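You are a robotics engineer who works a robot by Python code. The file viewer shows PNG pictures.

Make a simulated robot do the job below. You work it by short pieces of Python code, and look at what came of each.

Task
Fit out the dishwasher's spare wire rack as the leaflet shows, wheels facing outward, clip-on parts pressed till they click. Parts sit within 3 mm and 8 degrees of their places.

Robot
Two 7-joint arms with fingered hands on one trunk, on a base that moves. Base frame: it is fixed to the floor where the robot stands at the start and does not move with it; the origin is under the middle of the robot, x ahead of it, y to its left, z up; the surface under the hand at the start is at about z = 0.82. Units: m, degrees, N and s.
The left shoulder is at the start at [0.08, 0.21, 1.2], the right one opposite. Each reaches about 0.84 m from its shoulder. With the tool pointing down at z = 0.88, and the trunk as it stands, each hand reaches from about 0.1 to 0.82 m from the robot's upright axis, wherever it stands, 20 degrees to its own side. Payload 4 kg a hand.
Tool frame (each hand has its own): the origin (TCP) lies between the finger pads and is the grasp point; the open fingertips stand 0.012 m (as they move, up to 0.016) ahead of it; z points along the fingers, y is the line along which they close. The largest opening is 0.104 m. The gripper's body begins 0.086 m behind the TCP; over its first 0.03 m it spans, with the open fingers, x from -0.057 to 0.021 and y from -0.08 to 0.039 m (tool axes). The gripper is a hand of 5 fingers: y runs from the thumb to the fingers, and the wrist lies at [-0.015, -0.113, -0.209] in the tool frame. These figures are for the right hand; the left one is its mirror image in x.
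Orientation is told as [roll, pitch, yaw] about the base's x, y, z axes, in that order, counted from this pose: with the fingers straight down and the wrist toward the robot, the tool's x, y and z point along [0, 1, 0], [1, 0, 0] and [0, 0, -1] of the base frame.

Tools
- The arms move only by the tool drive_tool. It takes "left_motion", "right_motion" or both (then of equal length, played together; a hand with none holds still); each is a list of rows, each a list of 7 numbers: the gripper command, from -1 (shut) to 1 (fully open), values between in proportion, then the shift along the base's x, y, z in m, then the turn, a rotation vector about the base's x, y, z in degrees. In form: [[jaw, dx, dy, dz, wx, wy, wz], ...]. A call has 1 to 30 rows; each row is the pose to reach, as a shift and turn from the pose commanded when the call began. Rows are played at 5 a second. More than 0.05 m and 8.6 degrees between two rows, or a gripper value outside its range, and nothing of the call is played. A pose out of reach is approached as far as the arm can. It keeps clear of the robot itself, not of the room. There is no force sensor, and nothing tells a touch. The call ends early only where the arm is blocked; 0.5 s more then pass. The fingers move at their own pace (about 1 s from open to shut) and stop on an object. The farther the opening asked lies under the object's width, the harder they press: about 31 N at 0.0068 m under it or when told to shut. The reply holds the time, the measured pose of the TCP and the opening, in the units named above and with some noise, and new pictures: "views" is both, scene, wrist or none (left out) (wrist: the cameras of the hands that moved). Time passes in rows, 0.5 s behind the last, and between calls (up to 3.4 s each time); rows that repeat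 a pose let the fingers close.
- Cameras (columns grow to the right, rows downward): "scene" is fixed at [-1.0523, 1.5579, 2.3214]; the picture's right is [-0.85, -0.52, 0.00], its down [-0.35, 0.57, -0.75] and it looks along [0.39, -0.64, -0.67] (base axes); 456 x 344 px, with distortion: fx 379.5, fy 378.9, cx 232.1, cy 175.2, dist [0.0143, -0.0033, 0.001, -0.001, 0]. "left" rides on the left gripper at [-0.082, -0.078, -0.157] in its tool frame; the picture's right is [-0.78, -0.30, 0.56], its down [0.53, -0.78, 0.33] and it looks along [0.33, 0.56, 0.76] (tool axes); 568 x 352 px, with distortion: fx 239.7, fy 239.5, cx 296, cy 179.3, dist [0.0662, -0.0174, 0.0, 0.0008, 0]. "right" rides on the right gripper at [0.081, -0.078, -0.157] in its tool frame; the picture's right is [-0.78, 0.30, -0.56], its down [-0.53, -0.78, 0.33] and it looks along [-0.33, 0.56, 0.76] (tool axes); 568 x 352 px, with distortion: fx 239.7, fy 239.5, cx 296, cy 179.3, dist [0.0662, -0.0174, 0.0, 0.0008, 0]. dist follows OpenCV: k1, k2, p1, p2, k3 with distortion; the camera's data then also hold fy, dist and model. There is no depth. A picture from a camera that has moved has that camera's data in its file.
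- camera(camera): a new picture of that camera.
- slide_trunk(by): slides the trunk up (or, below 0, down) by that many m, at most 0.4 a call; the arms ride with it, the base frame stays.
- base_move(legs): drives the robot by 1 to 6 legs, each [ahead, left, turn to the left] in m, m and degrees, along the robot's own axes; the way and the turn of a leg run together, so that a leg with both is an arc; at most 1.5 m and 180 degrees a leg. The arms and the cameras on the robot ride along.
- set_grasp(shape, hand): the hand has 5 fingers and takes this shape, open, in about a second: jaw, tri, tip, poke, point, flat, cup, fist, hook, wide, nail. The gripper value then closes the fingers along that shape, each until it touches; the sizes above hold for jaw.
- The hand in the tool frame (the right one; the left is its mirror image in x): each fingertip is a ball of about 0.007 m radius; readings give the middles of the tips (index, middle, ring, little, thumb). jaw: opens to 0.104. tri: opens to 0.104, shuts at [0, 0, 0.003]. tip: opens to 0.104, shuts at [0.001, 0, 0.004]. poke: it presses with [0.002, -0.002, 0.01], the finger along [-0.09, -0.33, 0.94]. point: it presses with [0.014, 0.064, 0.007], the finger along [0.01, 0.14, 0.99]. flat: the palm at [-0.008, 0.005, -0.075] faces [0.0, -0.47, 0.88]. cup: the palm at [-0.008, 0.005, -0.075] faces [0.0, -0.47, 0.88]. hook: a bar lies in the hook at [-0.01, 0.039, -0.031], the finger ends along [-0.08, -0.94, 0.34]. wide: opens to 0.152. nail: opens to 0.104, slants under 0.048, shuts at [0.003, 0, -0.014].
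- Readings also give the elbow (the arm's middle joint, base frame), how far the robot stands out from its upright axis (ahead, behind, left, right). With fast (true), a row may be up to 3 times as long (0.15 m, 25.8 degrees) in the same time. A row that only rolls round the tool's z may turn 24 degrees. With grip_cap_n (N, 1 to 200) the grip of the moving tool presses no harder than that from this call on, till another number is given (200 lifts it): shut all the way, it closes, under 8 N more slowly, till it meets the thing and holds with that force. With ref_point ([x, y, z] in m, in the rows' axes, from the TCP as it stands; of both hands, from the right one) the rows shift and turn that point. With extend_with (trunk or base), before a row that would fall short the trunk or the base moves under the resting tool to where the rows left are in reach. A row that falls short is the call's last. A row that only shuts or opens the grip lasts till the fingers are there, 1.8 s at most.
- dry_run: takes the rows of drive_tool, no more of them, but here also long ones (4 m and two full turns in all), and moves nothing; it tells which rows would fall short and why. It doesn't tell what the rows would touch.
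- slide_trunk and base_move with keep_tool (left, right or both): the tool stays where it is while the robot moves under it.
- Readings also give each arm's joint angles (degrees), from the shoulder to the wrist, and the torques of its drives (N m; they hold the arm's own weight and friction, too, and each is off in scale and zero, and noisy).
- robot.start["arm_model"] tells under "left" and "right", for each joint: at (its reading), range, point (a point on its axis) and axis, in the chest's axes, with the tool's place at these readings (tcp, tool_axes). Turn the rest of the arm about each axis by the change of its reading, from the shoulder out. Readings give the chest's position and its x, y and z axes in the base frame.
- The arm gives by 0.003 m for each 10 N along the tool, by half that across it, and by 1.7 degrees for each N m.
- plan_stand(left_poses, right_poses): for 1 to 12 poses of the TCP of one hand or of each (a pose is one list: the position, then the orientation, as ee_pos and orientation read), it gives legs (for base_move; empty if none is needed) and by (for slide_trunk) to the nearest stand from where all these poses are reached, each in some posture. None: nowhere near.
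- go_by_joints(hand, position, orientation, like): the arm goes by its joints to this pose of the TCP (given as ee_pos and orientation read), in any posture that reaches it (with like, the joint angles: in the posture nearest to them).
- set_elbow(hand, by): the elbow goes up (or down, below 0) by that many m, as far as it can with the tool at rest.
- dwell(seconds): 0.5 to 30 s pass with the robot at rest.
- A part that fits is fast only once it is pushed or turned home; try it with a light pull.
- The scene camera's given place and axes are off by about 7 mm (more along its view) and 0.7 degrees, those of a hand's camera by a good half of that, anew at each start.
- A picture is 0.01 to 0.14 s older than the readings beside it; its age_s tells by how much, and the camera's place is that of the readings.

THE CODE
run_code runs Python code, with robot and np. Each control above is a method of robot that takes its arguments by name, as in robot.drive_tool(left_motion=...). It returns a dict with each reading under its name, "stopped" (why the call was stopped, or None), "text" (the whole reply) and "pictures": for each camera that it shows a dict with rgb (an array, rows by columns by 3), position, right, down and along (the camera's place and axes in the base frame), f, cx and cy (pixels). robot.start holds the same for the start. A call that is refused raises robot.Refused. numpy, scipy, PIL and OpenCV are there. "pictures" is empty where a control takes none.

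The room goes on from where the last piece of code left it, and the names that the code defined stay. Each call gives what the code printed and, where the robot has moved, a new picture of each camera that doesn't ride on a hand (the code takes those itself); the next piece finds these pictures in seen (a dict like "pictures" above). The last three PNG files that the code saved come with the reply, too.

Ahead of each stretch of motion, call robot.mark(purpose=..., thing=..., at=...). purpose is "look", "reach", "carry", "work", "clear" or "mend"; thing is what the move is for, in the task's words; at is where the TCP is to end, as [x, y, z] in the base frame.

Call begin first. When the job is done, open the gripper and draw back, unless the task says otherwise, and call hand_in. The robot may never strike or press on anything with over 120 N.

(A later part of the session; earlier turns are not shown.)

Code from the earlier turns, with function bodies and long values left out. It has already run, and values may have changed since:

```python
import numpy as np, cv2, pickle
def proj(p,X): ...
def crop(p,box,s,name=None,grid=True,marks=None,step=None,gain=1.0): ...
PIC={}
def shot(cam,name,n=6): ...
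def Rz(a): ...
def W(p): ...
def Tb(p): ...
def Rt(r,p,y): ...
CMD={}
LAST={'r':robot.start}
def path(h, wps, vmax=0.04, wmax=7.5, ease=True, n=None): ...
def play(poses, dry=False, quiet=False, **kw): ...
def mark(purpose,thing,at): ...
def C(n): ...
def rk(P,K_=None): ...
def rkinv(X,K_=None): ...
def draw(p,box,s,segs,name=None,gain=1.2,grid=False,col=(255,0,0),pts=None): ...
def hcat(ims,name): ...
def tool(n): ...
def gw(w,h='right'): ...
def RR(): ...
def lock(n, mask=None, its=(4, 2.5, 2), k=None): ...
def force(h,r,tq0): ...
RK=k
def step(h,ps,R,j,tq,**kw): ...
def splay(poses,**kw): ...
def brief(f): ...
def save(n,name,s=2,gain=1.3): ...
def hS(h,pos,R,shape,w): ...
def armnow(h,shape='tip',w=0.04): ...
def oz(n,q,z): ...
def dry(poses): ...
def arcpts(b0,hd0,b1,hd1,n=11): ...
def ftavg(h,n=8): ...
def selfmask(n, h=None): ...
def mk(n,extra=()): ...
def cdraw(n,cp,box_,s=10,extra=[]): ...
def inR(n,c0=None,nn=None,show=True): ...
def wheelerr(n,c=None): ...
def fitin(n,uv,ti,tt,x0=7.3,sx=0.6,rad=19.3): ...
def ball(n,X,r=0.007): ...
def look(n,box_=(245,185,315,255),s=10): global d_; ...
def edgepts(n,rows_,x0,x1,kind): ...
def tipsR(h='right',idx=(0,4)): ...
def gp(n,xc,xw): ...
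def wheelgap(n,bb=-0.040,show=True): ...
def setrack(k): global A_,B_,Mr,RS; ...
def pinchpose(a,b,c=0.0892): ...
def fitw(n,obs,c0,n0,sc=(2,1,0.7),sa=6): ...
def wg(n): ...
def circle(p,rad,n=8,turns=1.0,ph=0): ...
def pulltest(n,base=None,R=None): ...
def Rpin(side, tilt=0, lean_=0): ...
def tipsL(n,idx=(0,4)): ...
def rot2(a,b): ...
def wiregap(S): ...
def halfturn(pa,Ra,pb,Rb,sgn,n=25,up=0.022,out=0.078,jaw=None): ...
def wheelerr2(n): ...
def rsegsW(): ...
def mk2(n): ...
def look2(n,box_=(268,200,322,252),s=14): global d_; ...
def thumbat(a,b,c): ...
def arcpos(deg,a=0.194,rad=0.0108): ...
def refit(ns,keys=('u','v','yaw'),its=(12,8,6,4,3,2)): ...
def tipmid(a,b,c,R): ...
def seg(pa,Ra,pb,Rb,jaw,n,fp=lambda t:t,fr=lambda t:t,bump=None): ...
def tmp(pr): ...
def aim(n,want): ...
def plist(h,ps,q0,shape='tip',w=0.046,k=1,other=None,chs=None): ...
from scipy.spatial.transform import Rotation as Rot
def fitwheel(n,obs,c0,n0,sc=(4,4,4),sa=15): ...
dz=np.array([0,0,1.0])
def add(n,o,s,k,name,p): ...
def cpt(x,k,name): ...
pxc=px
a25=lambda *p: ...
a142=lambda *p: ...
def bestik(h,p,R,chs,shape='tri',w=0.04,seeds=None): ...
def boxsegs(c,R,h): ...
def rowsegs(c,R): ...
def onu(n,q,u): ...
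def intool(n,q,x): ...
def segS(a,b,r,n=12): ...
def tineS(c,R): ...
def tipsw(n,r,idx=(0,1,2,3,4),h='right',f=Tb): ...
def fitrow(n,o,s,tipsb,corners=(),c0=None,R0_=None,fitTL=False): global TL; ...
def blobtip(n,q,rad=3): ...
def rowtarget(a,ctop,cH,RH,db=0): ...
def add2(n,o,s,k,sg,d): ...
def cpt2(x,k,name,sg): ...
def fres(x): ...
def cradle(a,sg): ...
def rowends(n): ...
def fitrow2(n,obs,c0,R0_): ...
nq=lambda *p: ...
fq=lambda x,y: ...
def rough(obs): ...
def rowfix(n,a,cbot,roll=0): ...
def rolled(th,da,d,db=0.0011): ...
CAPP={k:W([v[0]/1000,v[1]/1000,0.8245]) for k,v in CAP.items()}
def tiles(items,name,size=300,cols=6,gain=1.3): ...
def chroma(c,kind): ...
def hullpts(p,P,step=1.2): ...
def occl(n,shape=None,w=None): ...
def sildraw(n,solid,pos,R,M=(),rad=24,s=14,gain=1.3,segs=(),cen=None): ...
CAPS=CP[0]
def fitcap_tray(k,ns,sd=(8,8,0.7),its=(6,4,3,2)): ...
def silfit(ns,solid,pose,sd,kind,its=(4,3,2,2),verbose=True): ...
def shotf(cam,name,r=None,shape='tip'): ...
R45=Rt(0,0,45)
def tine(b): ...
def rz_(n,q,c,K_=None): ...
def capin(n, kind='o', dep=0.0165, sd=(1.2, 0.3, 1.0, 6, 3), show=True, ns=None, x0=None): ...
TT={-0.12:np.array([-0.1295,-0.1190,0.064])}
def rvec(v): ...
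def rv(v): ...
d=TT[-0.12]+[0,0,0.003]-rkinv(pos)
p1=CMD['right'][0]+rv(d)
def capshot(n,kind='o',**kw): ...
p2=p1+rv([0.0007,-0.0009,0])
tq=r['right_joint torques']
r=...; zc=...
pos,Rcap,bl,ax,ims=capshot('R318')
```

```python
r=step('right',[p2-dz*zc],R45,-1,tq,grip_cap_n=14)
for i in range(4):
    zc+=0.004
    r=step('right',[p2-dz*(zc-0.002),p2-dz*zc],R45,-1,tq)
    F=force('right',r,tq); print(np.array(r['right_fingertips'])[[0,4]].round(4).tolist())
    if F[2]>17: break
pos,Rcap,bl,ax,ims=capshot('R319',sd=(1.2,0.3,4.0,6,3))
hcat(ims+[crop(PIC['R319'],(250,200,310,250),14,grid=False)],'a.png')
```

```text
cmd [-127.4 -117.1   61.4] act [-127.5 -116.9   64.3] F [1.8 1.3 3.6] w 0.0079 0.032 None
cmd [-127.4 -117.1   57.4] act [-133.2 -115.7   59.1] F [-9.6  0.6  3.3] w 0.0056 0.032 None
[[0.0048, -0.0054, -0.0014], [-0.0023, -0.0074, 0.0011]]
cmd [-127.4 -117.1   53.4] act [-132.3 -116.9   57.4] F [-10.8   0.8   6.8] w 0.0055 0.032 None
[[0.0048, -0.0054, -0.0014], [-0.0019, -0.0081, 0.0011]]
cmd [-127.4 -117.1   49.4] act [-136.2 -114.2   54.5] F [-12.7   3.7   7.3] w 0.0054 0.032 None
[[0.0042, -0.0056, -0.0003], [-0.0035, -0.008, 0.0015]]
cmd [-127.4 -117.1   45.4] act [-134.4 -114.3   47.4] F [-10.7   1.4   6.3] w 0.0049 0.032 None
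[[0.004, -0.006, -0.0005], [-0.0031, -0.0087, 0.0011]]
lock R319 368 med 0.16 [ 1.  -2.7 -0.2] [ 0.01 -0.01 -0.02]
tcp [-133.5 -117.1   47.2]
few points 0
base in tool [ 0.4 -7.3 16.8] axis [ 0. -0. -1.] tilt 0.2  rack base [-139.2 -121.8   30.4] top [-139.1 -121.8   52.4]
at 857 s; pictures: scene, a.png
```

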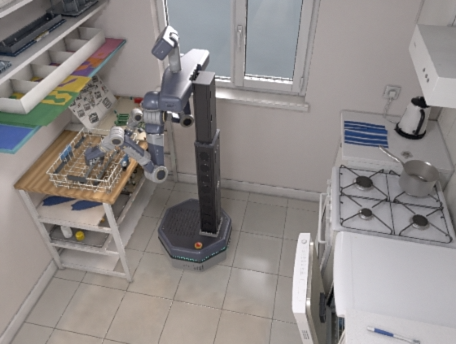

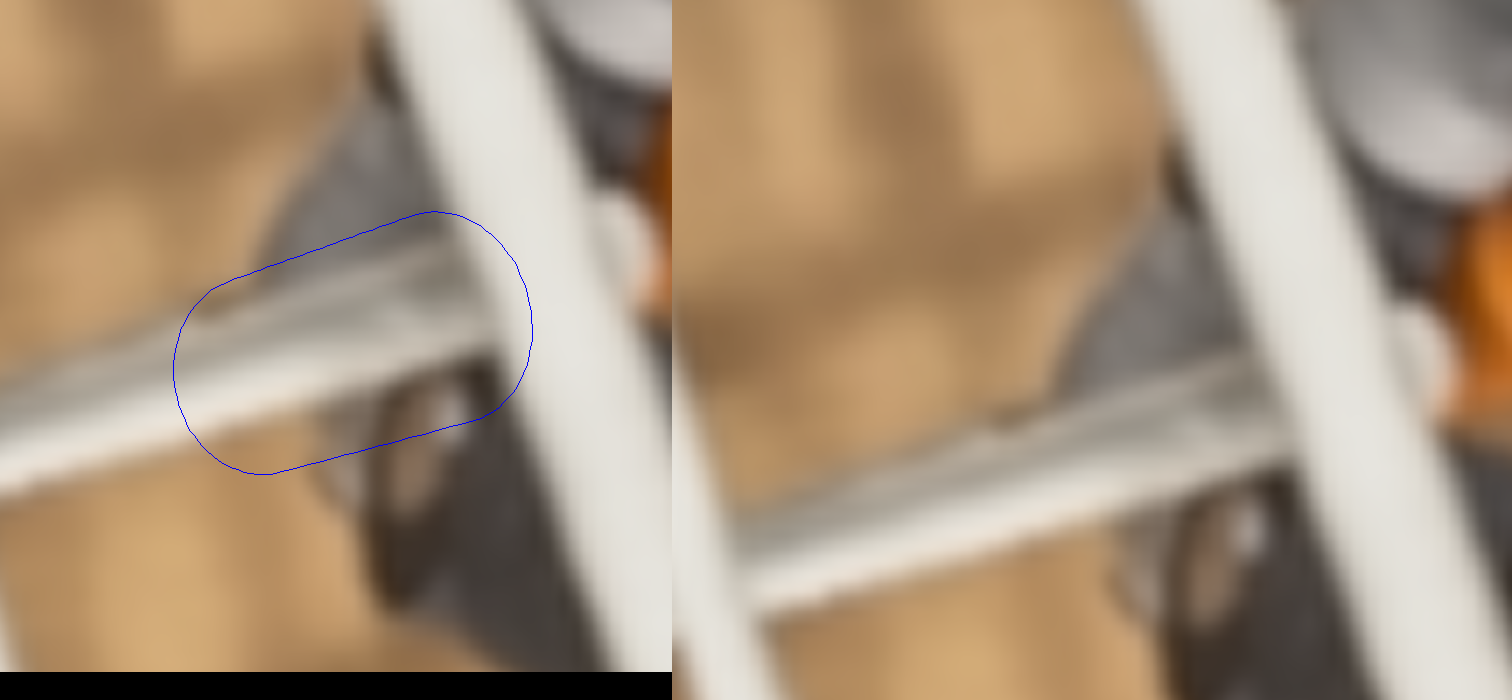

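```python
tipsw('R319',r,(0,1,2,3,4),f=rkinv)
a=draw(C('R319'),(200,140,380,300),6,[(rk([-0.1295,-0.119,0.02]),rk([-0.1295,-0.119,0.0695]))],gain=1.0)
hcat([a],'a.png'); shot('left','L211'); print(r['text'][:1500])
```

```text
[[-140.6, -118.3, 47.7], [-128.8, -124.6, 105.1], [-119.3, -137.9, 111.4], [-111.2, -147.1, 117.2], [-137.7, -125.3, 46.1]]
time_s: 857.1
left_ee_pos: [0.2695, 0.699, 1.0941]
left_orientation: [-2.8, -9.7, 34.9]
left_grip_width: 0.032
left_shape: tip
left_fingertips: [[-0.0003, 0.0217, 0.0043], [0.0096, -0.0044, -0.0469], [0.0249, -0.0073, -0.0553], [0.036, -0.0076, -0.0621], [0.0005, -0.0228, 0.003]]
left_joint angles: [91.1, 27.9, -35.6, 127.9, 45.3, -102.1, -7.3]
left_joint torques: [-2.05, 9.06, 1.68, 2.09, 0.15, 0.75, 0.11]
left_elbow: [0.0385, 0.526, 1.0185]
right_ee_pos: [0.4451, 0.3486, 0.8682]
right_orientation: [0.1, 0.2, 64.9]
right_grip_width: 0.0049
right_shape: tip
right_fingertips: [[0.004, -0.006, -0.0005], [-0.0086, -0.0019, -0.0579], [-0.0248, -0.0042, -0.0643], [-0.0369, -0.0047, -0.0701], [-0.0031, -0.0087, 0.0011]]
right_joint angles: [-15.9, 3.0, -16.5, 99.9, 9.2, -66.9, -13.2]
right_joint torques: [3.05, 8.92, 2.63, 2.8, -1.78, 1.73, -0.03]
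right_elbow: [0.2374, 0.0124, 0.9927]
right joints allow a turn about the tool's z of: [200.0, -190.0]
trunk travel left (down, up): [-0.667, 0.173]
robot x, y, heading: [0.0891, 0.1844, 19.6]
stands out: [0.449, 0.27, 0.487, 0.289]
chest position: [0.0883, 0.1877, 1.2926]
chest axes: [[0.9408, 0.339, 0.0012], [-0.339, 0.9408, -0.0007], [-0.0014, 0.0002, 1.0]]
at 857 s; pictures: a.png
```

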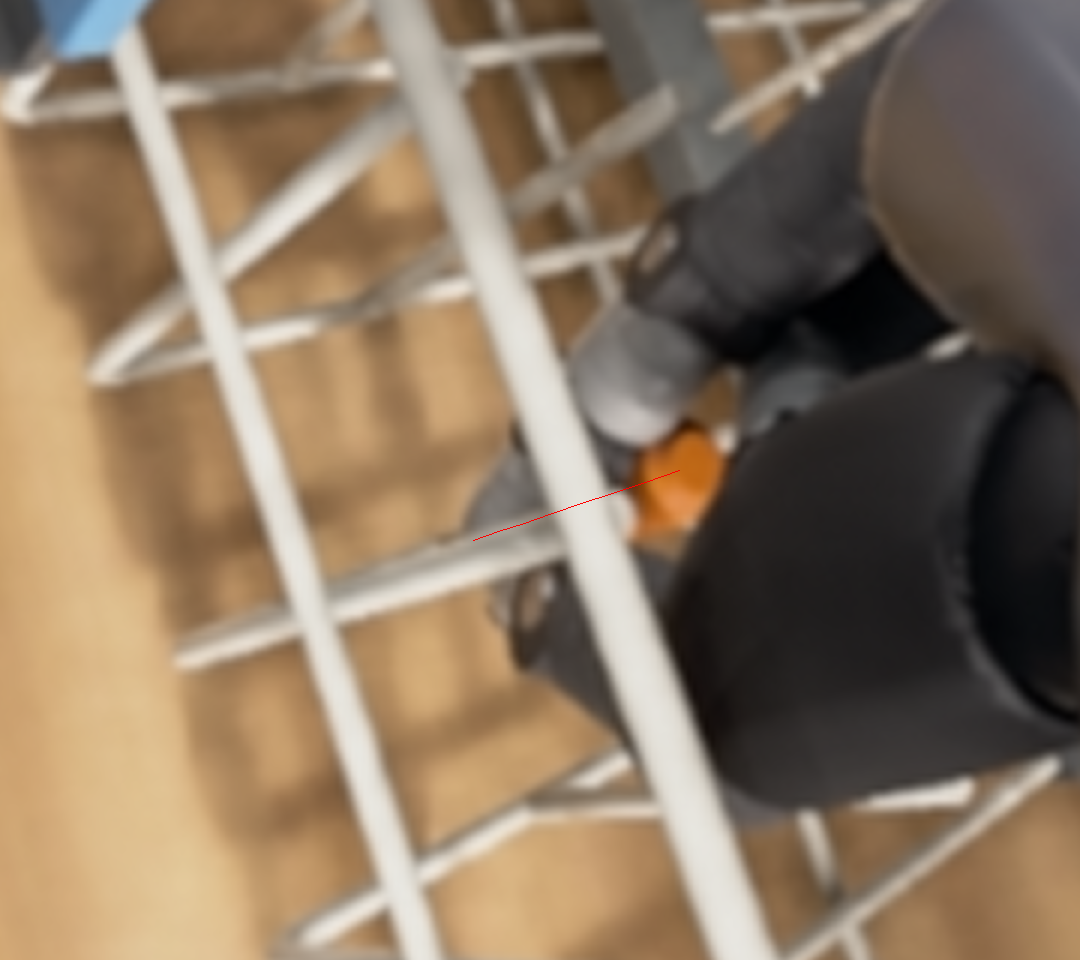

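```python
def cl(a,b,c,w,R=R45,shape='tip',h='right'):
    S=hS(h,rk(np.array([a,b,c])/1000),R,shape,w); g=wiregap(S)
    return g
for t_ in [(-134,-115,47.2,0.005),(-138,-113,48,0.005),(-138,-113,48,0.026),(-135,-115,56,0.026),(-128,-118,70,0.026),(-128,-118,80,0.0)]:
    print(t_,cl(*t_))
brief(wiregap)
```

```text
(-134, -115, 47.2, 0.005) -3.1
(-138, -113, 48, 0.005) -6.3
(-138, -113, 48, 0.026) -6.3
(-135, -115, 56, 0.026) -2.1
(-128, -118, 70, 0.026) 8.2
(-128, -118, 80, 0.0) 18.4
wiregap : np array|self S get_iter s swap build_li swap get_iter for_iter =>s; rkinv s None 3 binary_s call1 list_app jump_bac swap =>s; call1 =>P; np hypot|self np abs|self P None None build_sl 0 build_tu [] call1 0.1765 - P None None build_sl 2 build_tu [] 0.112 - call2 0.0025 - =>d1; np linalg norm|self np maximum|self np abs|self P np array|self build_li (0.1855, 0, 0.0893) list_ext call1 - call1 np array|self build_li (0.003, 0.0573, 0.0193) list_ext call1 - 0 call2 1 ('axis',) call2 =>d2; np linalg norm|self np maximum|self np abs|self P np array|self build_li (0.194, 0.04, 0.089) list_ext call1 - call1 np array|self build_li (0.007, 0.014, 0.014) list_ext call1 - 0 call2 1 ('axis',) call2 =>d3; np minimum|self np minimum|self d1, d2 call2 d3 call2 S None None build_sl 3 build_tu [] - min|self call0 1000 * round|self 1 call1 RET swap swap =>s; reraise
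at 857 s; pictures: none, as the robot has not moved
```

```python
mark('mend','orange cap',rk([-0.128,-0.118,0.08]))
rkm=lambda a,b,c: rk(np.array([a,b,c],float)/1000)
r=play({'right':[(rkm(-133,-114.5,48),R45,-1),(rkm(-134,-114,52),R45,gw(0.018)),(rkm(-134,-114,54),R45,gw(0.028)),(rkm(-131,-116,60),R45,gw(0.028)),(rkm(-128,-117.3,70),R45,gw(0.028)),(rkm(-128,-117.3,84),R45,gw(0.028))]},grip_cap_n=5)
shotf('right','R320'); lock('R320',mk('R320'),its=(5,3,2,2)); tipsw('R320',r,(0,4),f=rkinv)
def capon(ns,b,kind='o',c0=0.0475,sd=(1.5,1.5,4,3,3)):
    P0=TT[b].copy(); P0[2]=c0
    def pose(x):
        R=RR()@Rot.from_rotvec(np.radians([x[3],x[4],0])).as_matrix()
        return rk(P0+np.array(x[:3])/1000),R
    (pos,R),M=silfit(ns,CAPS,pose,sd,kind,its=(5,3,2,2))
    print('cap base',(rkinv(pos)*1000).round(1))
    return pos,[sildraw(n,CAPS,pos,R,M,rad=24,s=12,gain=1.0) for n in ns]
pos,ims=capon(['R320'],-0.12,sd=(0.3,0.3,4,3,3))
hcat(ims+[crop(PIC['R320'],(200,140,380,300),4,grid=False)],'a.png')
```

```text
t 859.2 stopped None base [0.0891, 0.1844, 19.6] chest [0.0906, 0.1898, 1.2921]
  right uvz [0.541  0.1777 0.9037] ori [ 0.1  0.  45.2] err [-0.2 -1.7 -0.7] [0.1 0.1 0.2] w 0.029 elb [ 0.24  -0.065  0.99 ] 
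    q [-16.0, 5.8, -16.4, 104.5, 9.1, -73.7, -11.6] tq [1.17, 6.95, -0.35, 4.07, 0.18, 0.57, 0.18]
lock R320 426 med 0.17 [ 1.5 -0.9 -1.5] [ 0.06 -0.04  0.  ]
[[-112.5, -103.6, 78.3], [-144.3, -133.6, 79.9]]
fit [ 0.   0.1  5.3  6.8 -7.4] bias 1.71 n 49 med 0.47
cap base [-129.5 -118.9   52.8]
at 859 s; pictures: scene, a.png
```

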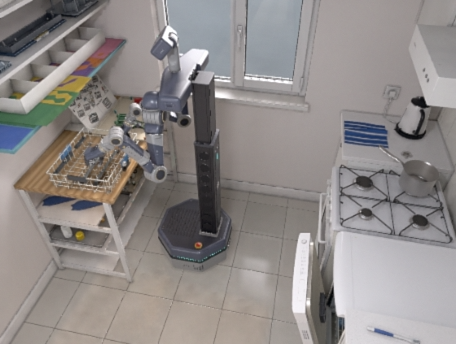

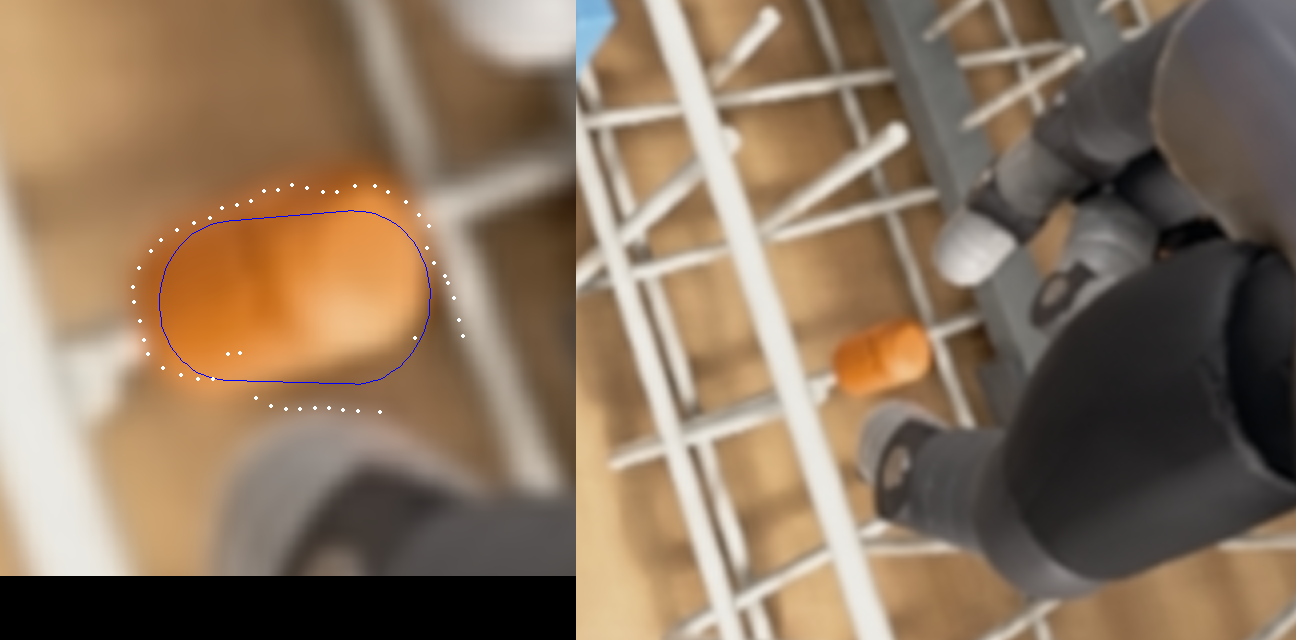

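```python
def capcmp(n,b,cs,cen=None,s=11):
    ims=[]
    cen=cen if cen is not None else proj(C(n),rk([TT[b][0],TT[b][1],cs[len(cs)//2]+0.011]))
    for c_ in cs:
        ims.append(sildraw(n,CAPS,rk([TT[b][0],TT[b][1],c_]),RR(),(),rad=22,s=s,gain=0.9,cen=cen))
    return ims
hcat(capcmp('R320',-0.12,[0.0475,0.0495,0.0515]),'a.png'); brief(chroma)
```

```text
chroma : c sum|self -1 call1 1e-06 + =>s; c (Ellipsis, 0) [] c (Ellipsis, 2) [] - s / c (Ellipsis, 1) [] c (Ellipsis, 0) [] - s / np minimum|self c (Ellipsis, 0) [] c (Ellipsis, 1) [] call2 c (Ellipsis, 2) [] - s / c (Ellipsis, 0) [] c (Ellipsis, 1) [] - s / c (Ellipsis, 1) [] c (Ellipsis, 0) [] - s / ('o', 't', 'y', 'r', 'g') build_co kind [] RET
at 859 s; pictures: a.png
```

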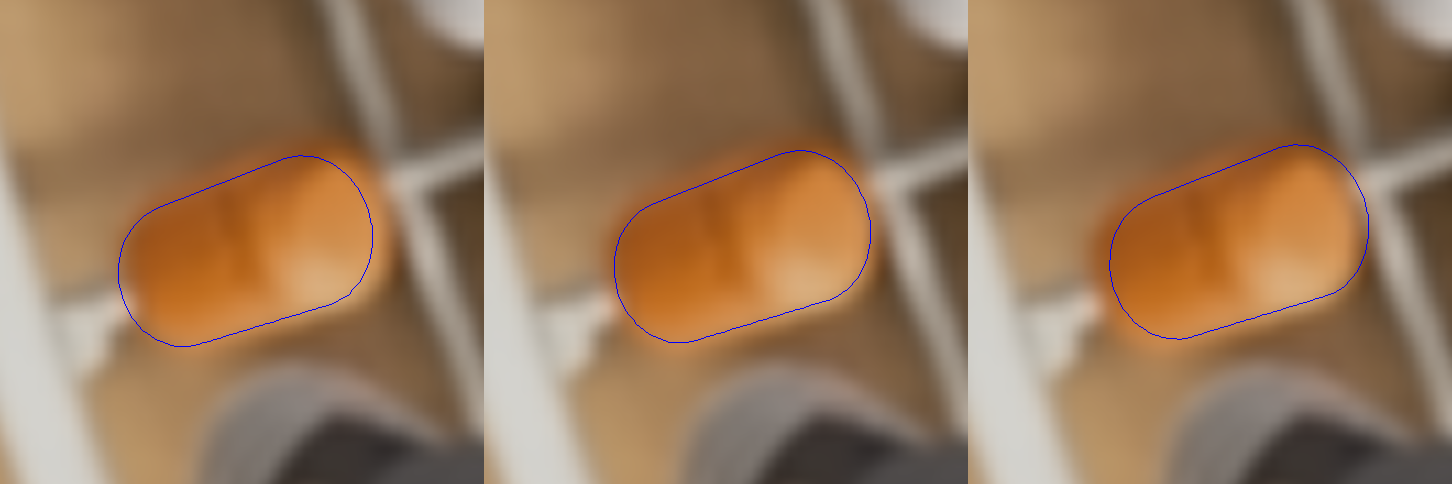

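```python
mark('work','orange cap',rkm(-129,-117.7,75))
jp=gw(0.001)
r=play({'right':[(rkm(-129.1,-117.7,86),R45,gw(0.012)),(rkm(-129.1,-117.7,86),R45,jp),(rkm(-129.1,-117.7,85),R45,jp)]},grip_cap_n=25,quiet=True)
tq=r['right_joint torques']
print(np.array(r['right_fingertips'])[[0,4]].round(4).tolist())
shotf('right','R321'); lock('R321',mk('R321'),its=(5,3,2,2)); tipsw('R321',r,(0,4),f=rkinv)
r=step('right',[rkm(-129.1,-117.7,82),rkm(-129.1,-117.7,79)],R45,jp,tq)
print(np.array(r['right_fingertips'])[[0,4]].round(4).tolist())
shotf('right','R322'); lock('R322',mk('R322'),its=(5,3,2,2)); tipsw('R322',r,(0,4),f=rkinv)
hcat([crop(PIC[n],(250,195,310,255),12,grid=False) for n in ('R321','R322')],'a.png')
```

```text
[[0.005, -0.0047, 0.0009], [-0.0052, -0.0018, 0.0001]]
lock R321 422 med 0.16 [ 0.3 -1.6 -0.7] [ 0.   -0.12  0.09]
[[-135.6, -118.2, 81.7], [-126.5, -123.6, 82.5]]
cmd [-129.1 -117.7   79. ] act [-129.1 -118.9   78.5] F [-0.1 -0.1  1.4] w 0.0 0.032 None
[[0.0027, -0.0059, 0.0006], [-0.0078, 0.0015, 0.0005]]
lock R322 415 med 0.16 [ 0.1 -0.5 -0.8] [ 0.09 -0.02  0.02]
[[-135.2, -121.4, 77.0], [-122.6, -124.0, 77.1]]
at 863 s; pictures: scene, a.png
```

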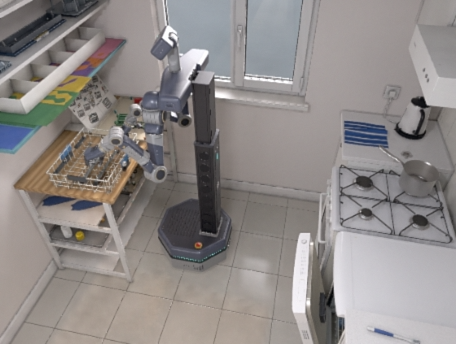

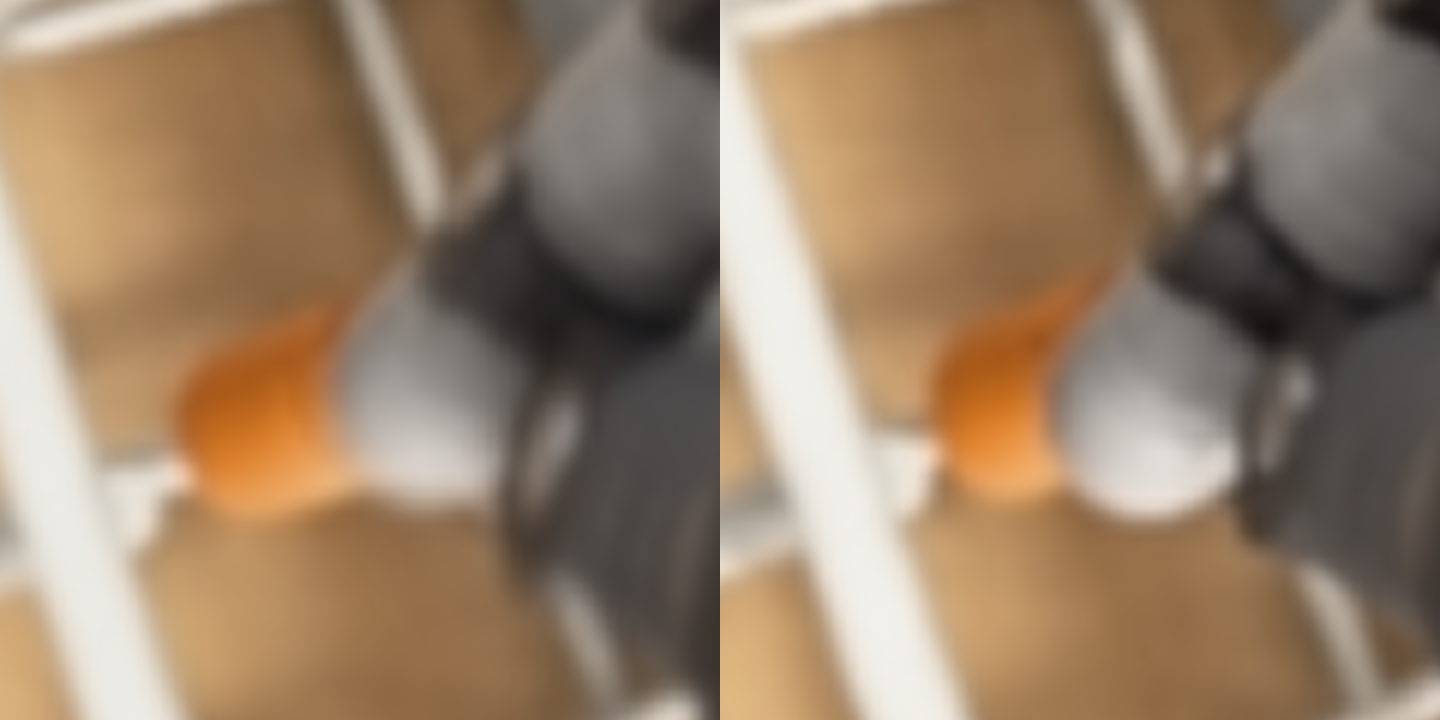

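```python
R62=Rt(0,0,62)
pc_=CAPP['o1']; print(Tb(pc_))
wps=[(rkm(-129,-118,90),R45,gw(0.02)),(rkm(-129,-122,150),R45,gw(0.026)),(W([0.51,0.06,0.975]),Rt(0,0,56),gw(0.026)),(W([0.496,-0.004,0.945]),R62,gw(0.024)),(W([0.495,-0.006,0.872]),R62,gw(0.024))]
ps=path('right',wps)
q=plist('right',ps,r['right_joint angles'],'tip',0.026,1,armnow('left'))
plist('right',[(W([0.495,-0.006,0.844]),R62)],q,'tip',0.024,1)
```

```text
[ 0.49285746 -0.00555653  0.8245    ]
0 [-129. -119.   98.] room 0.264 tab 0.087 rackH -0.008 wireH 14.200 rackA 0.122 oth 0.251 e 0.000 [-16.   7. -16. 106.   9. -76. -11.]
1 [-129. -121.  135.] room 0.249 tab 0.124 rackH 0.009 wireH 28.800 rackA 0.137 oth 0.242 e 0.000 [-16.  11. -16. 110.  10. -84.  -9.]
2 [-135. -143.  151.] room 0.241 tab 0.140 rackH 0.025 wireH 35.900 rackA 0.150 oth 0.255 e 0.000 [-13.  11. -14. 114.  14. -89. -14.]
3 [-146. -179.  152.] room 0.246 tab 0.142 rackH 0.027 wireH 32.300 rackA 0.163 oth 0.284 e 0.001 [ -9.   7. -11. 118.  19. -92. -24.]
4 [-156. -214.  154.] room 0.251 tab 0.143 rackH 0.028 wireH 30.900 rackA 0.178 oth 0.315 e 0.001 [ -4.   5.  -7. 121.  25. -96. -34.]
5 [-166. -249.  148.] room 0.260 tab 0.138 rackH 0.024 wireH 24.900 rackA 0.190 oth 0.349 e 0.001 [   1.    3.   -2.  121.   30. -100.  -44.]
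6 [-174. -282.  133.] room 0.265 tab 0.122 rackH 0.035 wireH 10.900 rackA 0.198 oth 0.359 e 0.001 [   6.    1.    2.  120.   35. -102.  -55.]
7 [-179. -300.  107.] room 0.274 tab 0.097 rackH 0.039 wireH -1.900 rackA 0.198 oth 0.358 e 0.001 [   8.   -2.    4.  117.   36. -101.  -63.]
8 [-179. -301.   70.] room 0.290 tab 0.060 rackH 0.032 wireH -4.800 rackA 0.187 oth 0.357 e 0.000 [  8.  -5.   5. 112.  36. -94. -67.]
9 [-180. -301.   52.] room 0.299 tab 0.041 rackH 0.032 wireH -5.900 rackA 0.179 oth 0.357 e 0.000 [  8.  -7.   5. 109.  36. -91. -70.]
0 [-180. -301.   24.] room 0.307 tab 0.013 rackH 0.033 wireH -17.900 rackA 0.167  e 0.000 [  8.  -8.   4. 105.  36. -86. -73.]
at 863 s; pictures: none, as the robot has not moved
```

```python
mark('reach','orange cap',pc_+dz*0.019)
ps=[(rkm(-129.1,-117.7,86),R45,jp)]+path('right',[(rkm(-129,-118,104),R45,gw(0.02))]+wps[1:])[1:]
r=splay({'right':ps},grip_cap_n=5)
shotf('right','R323'); tipsw('R323',r,(0,4)); print(Tb(tool('R323')[0])); print(np.array(r['right_fingertips'])[[0,4]].round(4).tolist())
pos,ims=fitcap_tray('o1',['R323'],(8,8,0.05))
save('R323','b.png',gain=1.0)
hcat(ims+[crop(PIC['R323'],(230,190,320,270),10,grid=False)],'a.png')
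```

```text
t 865.5 stopped None base [0.0891, 0.1844, 19.6] chest [0.0907, 0.1893, 1.2921]
  right uvz [ 0.4953 -0.0086  0.8716] ori [ 0.1 -0.1 61.7] err [ 0.3 -2.6 -0.4] [ 0.1  0.  -0.3] w 0.024 elb [ 0.17  -0.051  0.996] 
    q [8.8, -7.3, 4.5, 109.4, 36.1, -90.7, -70.4] tq [0.33, 3.6, -1.56, 4.1, 0.65, 0.13, 0.21]
[[502.9, 8.6, 868.0], [485.0, -24.8, 869.2]]
[ 0.49412839 -0.00743193  0.87175377]
[[-0.0001, 0.0183, 0.0038], [-0.0002, -0.0196, 0.0025]]
fit [0.2 2.  0. ] bias 0.54 n 51 med 0.26
o1 [493.1  -3.6 824.5]
at 865 s; pictures: scene, b.png, a.png
```

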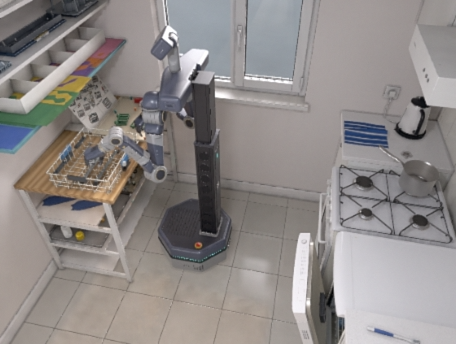

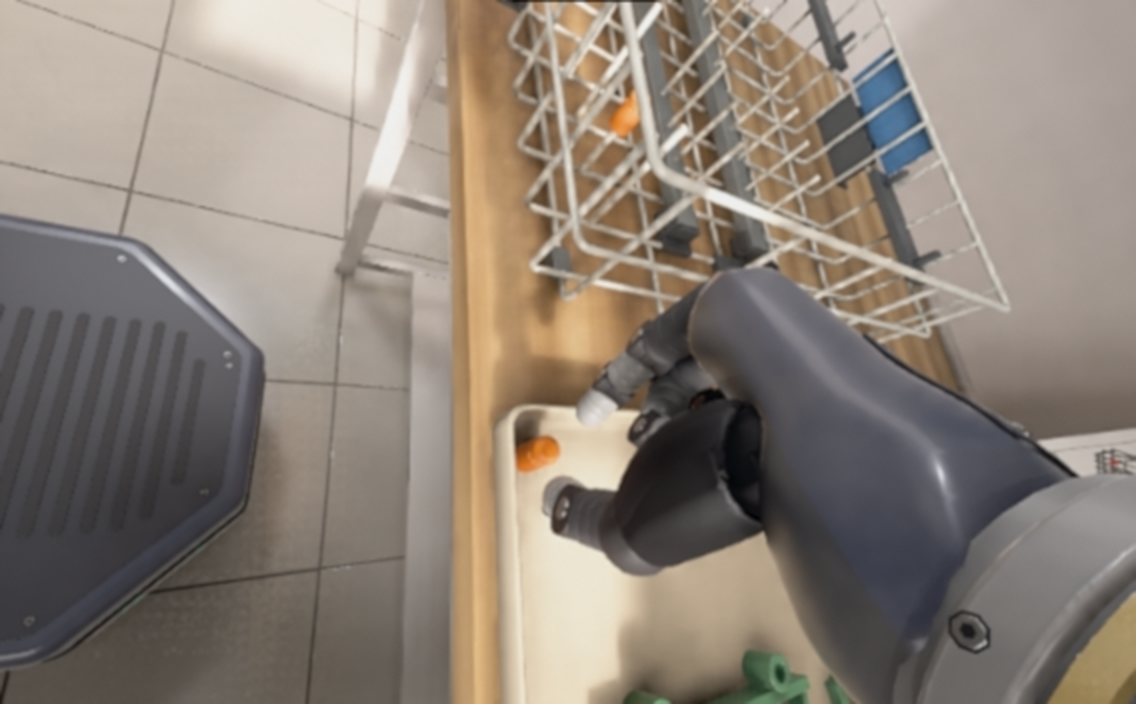

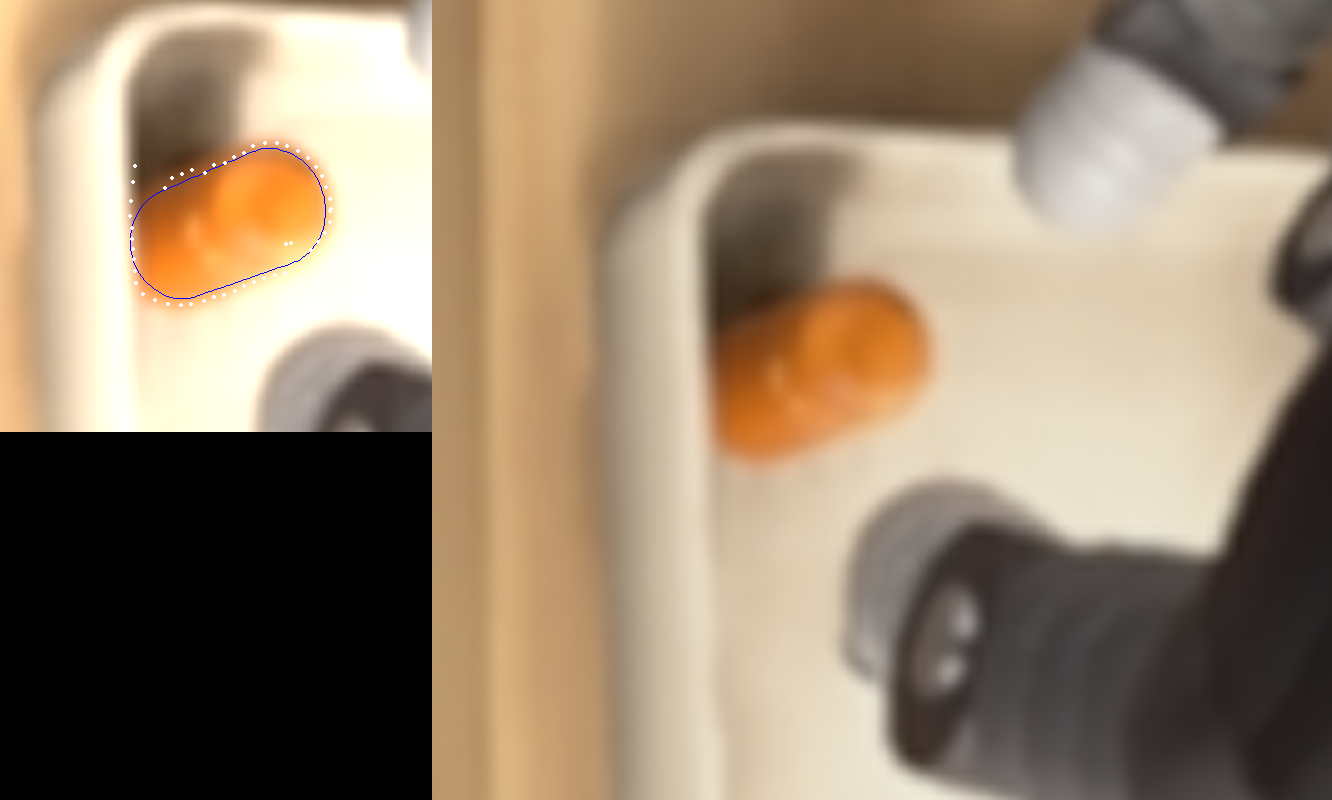

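```python
for q in [(900,152),(1250,175),(705,300),(715,700)]:
    print(oz('R323',pxc((230,190),10,(q[0]-432,q[1])),0.841).round(4))
pg=W([0.4944,-0.0029,0.8445])
ps=[(W([0.4947,-0.004,0.866]),R62,gw(0.020)),(pg+dz*0.012,R62,gw(0.020)),(pg+dz*0.004,R62,gw(0.020)),(pg,R62,gw(0.020))]
tq=r['right_joint torques']
r=play({'right':ps}); print(force('right',r,tq))
shotf('right','R324'); tipsw('R324',r,(0,4)); print(Tb(tool('R324')[0]))
pos,ims=fitcap_tray('o1',['R324'],(8,8,0.05))
hcat(ims+[crop(PIC['R324'],(240,180,330,270),9,grid=False)],'a.png')
```

```text
[0.5004 0.0157 0.841 ]
[0.5422 0.0155 0.841 ]
[0.4798 0.0014 0.841 ]
[ 0.4792 -0.0313  0.841 ]
t 866.8 stopped None base [0.0891, 0.1843, 19.6] chest [0.0914, 0.1892, 1.2924]
  right uvz [ 0.4945 -0.0072  0.8454] ori [-0.1 -0.1 61.6] err [ 0.1 -4.3  0.9] [ 0.  -0.1 -0.4] w 0.0185 elb [ 0.163 -0.051  0.997] 
    q [8.4, -8.7, 4.0, 105.5, 36.1, -85.7, -72.9] tq [0.11, 3.19, -1.93, 3.41, 0.95, -0.17, 0.22]
[ 0.6 -1.7  1. ]
[[501.1, 8.7, 842.5], [485.9, -18.8, 842.9]]
[ 0.49434641 -0.00422813  0.84565475]
fit [-0.2  3.1 -0. ] bias 0.51 n 46 med 0.4
o1 [492.6  -2.4 824.5]
at 867 s; pictures: scene, a.png
```

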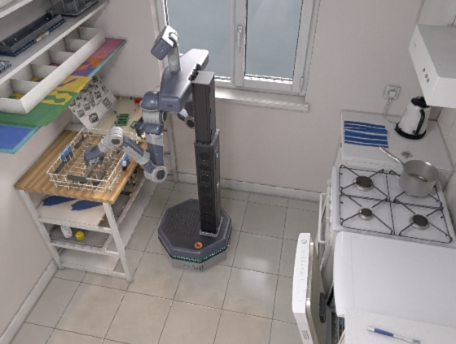

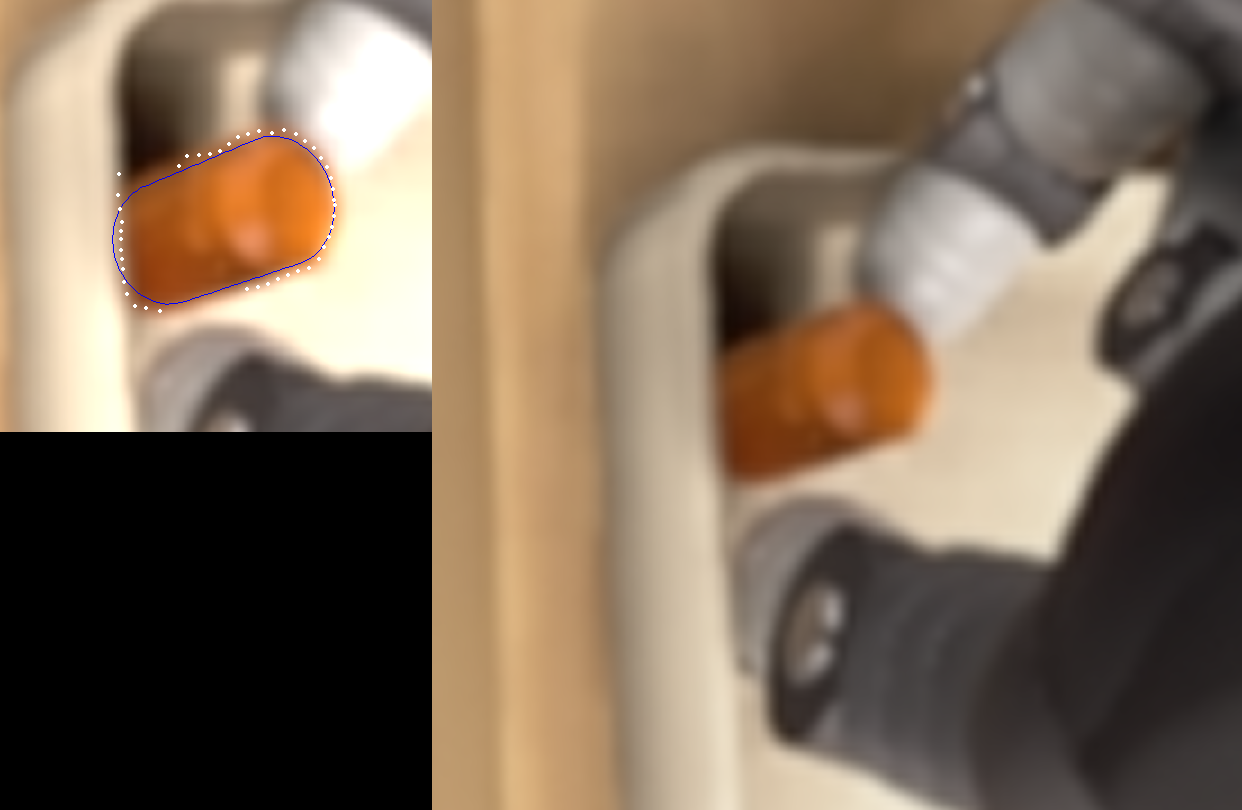

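```python
pg=W([0.4930,-0.0018,0.8432])
r=play({'right':[(pg+W([0.0006,-0.0005,0.0007]),R62,gw(0.016)),(pg,R62,-1),(pg,R62,-1)]},grip_cap_n=5)
shotf('right','R325'); tipsw('R325',r,(0,4)); print(Tb(tool('R325')[0])); print(np.array(r['right_fingertips'])[[0,4]].round(4).tolist())
pos,Rcap,bl,ax,ims=capin('R325')
hcat(ims+[crop(PIC[n],(265,200,310,250),12,grid=True) for n in ('R325','R314')],'a.png')
```

```text
t 867.9 stopped None base [0.0891, 0.1844, 19.6] chest [0.0914, 0.1897, 1.2924]
  right uvz [ 0.4933 -0.0046  0.843 ] ori [ 0.   0.  61.7] err [ 0.3 -2.8 -0.2] [ 0.   0.  -0.3] w 0.0105 elb [ 0.161 -0.052  0.997] 
    q [8.3, -9.3, 3.8, 105.5, 36.0, -85.2, -73.0] tq [0.37, 3.16, -1.14, 3.66, 0.55, -0.25, 0.26]
[[496.3, 7.7, 838.5], [486.4, -12.1, 840.7]]
[ 0.49118509 -0.00181487  0.84316466]
[[0.0, 0.0108, 0.0047], [-0.0007, -0.0113, 0.0025]]
fit [  2.2   1.2  -1.1  -8.5 -11.8] bias 0.39 n 36 med 0.21
base in tool [-0.4  4.1 18.5] axis [ 0.147 -0.204 -0.968] tilt 14.6  rack base [-180.9 -293.6    4.2] top [-185.9 -295.9   25.5]
at 868 s; pictures: scene, a.png
```

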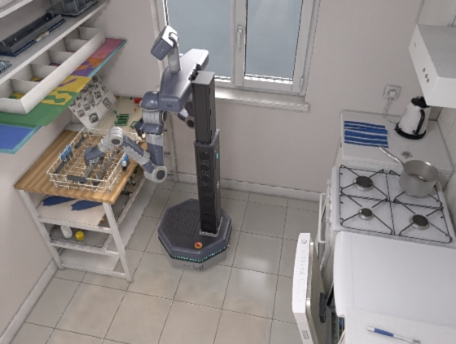

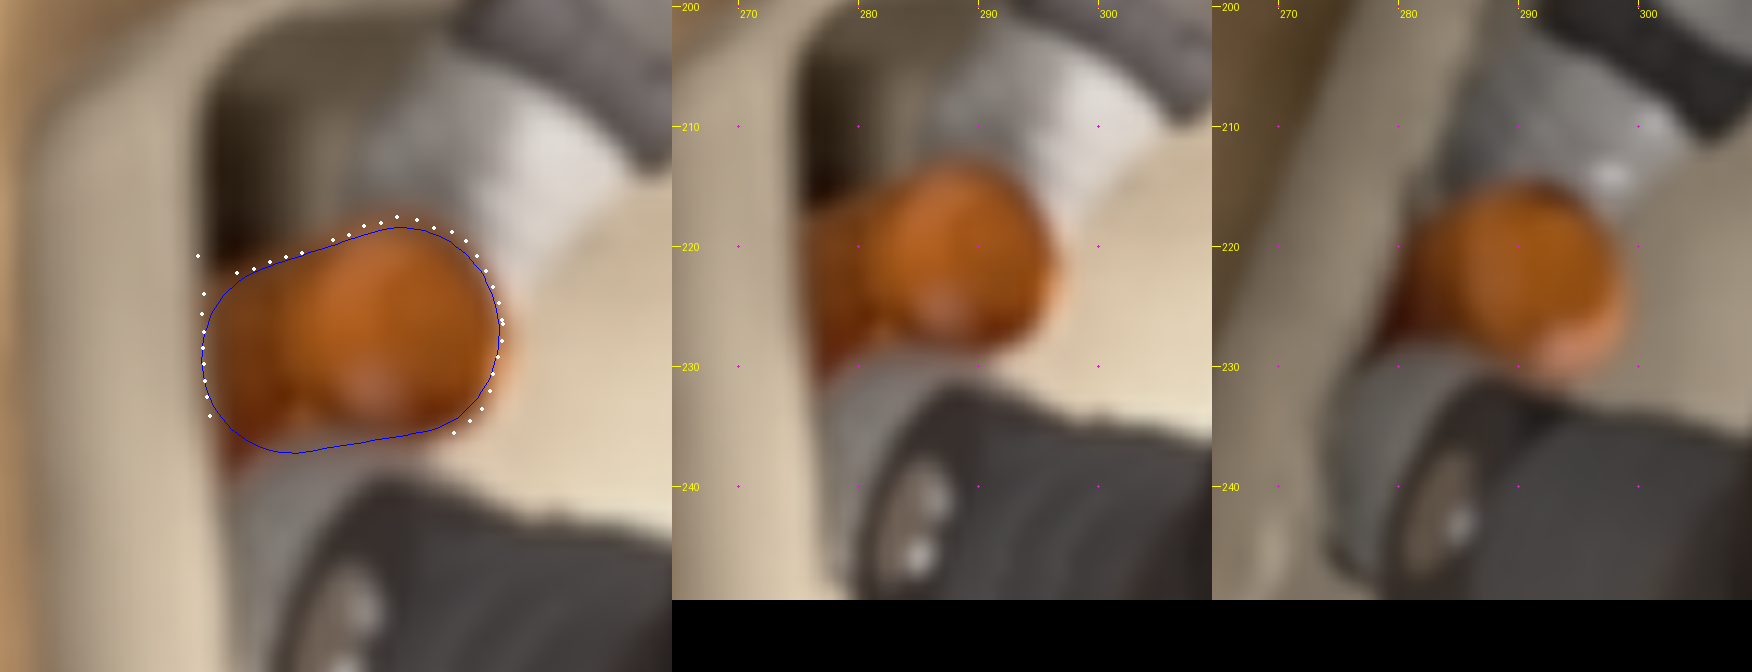

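```python
pt=tine(-0.04)
mark('carry','orange cap',pt+dz*0.006)
r=play({'right':[(pg+dz*0.005,R62,-1),(pg+dz*0.02,R62,-1),(pg+dz*0.045,R62,-1)]})
shotf('right','R326'); print(np.array(r['right_fingertips'])[[0,4]].round(4).tolist())
pos,Rcap,bl,ax,ims=capin('R326')
hcat(ims+[crop(PIC[n],(265,200,310,250),12,grid=True) for n in ('R326','R315')],'a.png')
```

```text
t 868.9 stopped None base [0.0891, 0.1844, 19.6] chest [0.0914, 0.1896, 1.2924]
  right uvz [ 0.4943 -0.0034  0.8877] ori [-0.1  0.  61.6] err [ 1.3 -1.6 -0.5] [-0.  -0.1 -0.4] w 0.008 elb [ 0.177 -0.051  0.997] 
    q [8.2, -6.6, 4.1, 112.4, 35.8, -93.0, -67.5] tq [0.48, 5.12, -1.53, 4.03, 0.73, 0.05, 0.23]
[[0.0, 0.0108, 0.0047], [-0.0003, -0.0121, 0.0034]]
fit [ 3.5  0.3 -1.3 -2.3 -1.5] bias 0.66 n 41 med 0.08
base in tool [ 2.8  0.  19.2] axis [ 0.04  -0.026 -0.999] tilt 2.7  rack base [-183.3 -297.1   49.8] top [-184.4 -297.1   71.8]
at 869 s; pictures: scene, a.png
```

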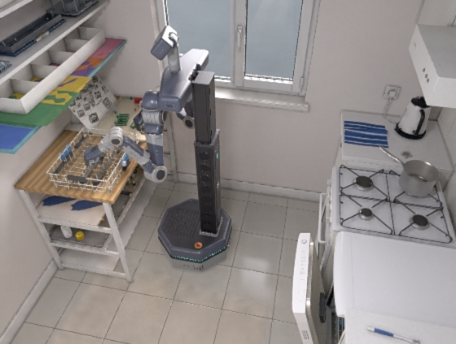

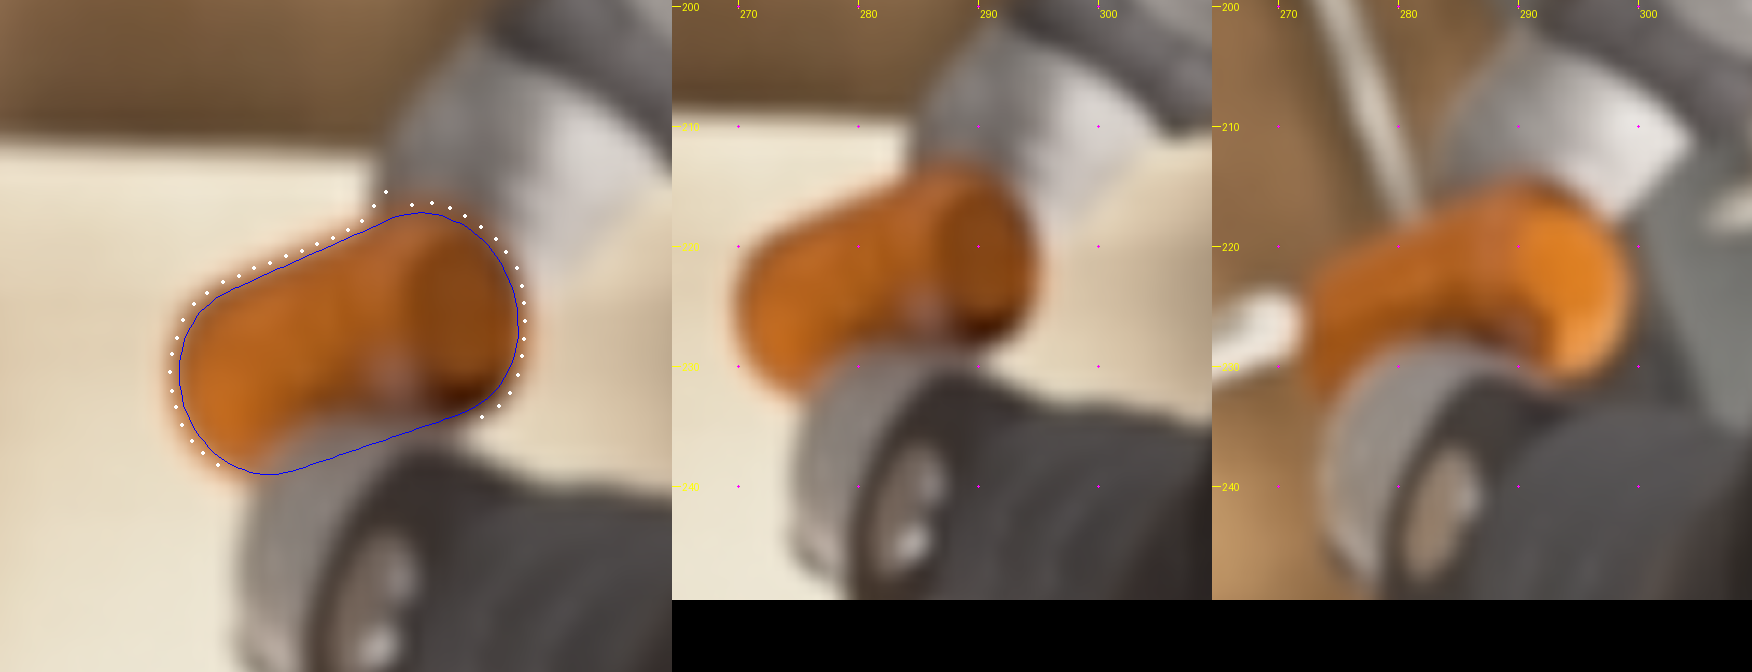

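```python
pg2=W([0.503,-0.011,0.8432])
mark('mend','orange cap',pg2)
r=play({'right':[(pg2+dz*0.022,R62,-1),(pg2+dz*0.006,R62,-1),(pg2,R62,-1)]},grip_cap_n=3)
shotf('right','R327'); print(np.array(r['right_fingertips'])[[0,4]].round(4).tolist()); print(Tb(tool('R327')[0]))
pos,Rcap,bl,ax,ims=capin('R327'); print(Tb(pos))
hcat(ims+[crop(PIC[n],(265,200,310,250),12,grid=True) for n in ('R327',)],'a.png')
```

```text
t 870.0 stopped None base [0.0891, 0.1844, 19.6] chest [0.0912, 0.1896, 1.2924]
  right uvz [ 0.5039 -0.0135  0.8441] ori [ 0.1  0.  61.7] err [ 0.9 -2.5  0.9] [ 0.   0.1 -0.3] w 0.0079 elb [ 0.176 -0.052  0.996] 
    q [8.8, -6.6, 5.0, 103.4, 36.3, -86.7, -73.9] tq [0.41, 5.13, -1.15, 3.91, 0.59, 0.05, 0.16]
[[0.0, 0.0108, 0.0047], [-0.0003, -0.0121, 0.0034]]
[ 0.5049565  -0.01286442  0.84368045]
fit [ 3.9  0.3 -1.9  0.1  0.3] bias 0.54 n 43 med 0.09
base in tool [ 3.7 -0.5 18.7] axis [-0.002  0.006 -1.   ] tilt 0.3  rack base [-173.3 -306.9    4.6] top [-173.2 -306.8   26.6]
[ 0.50144788 -0.01148078  0.82500381]
at 870 s; pictures: scene, a.png
```

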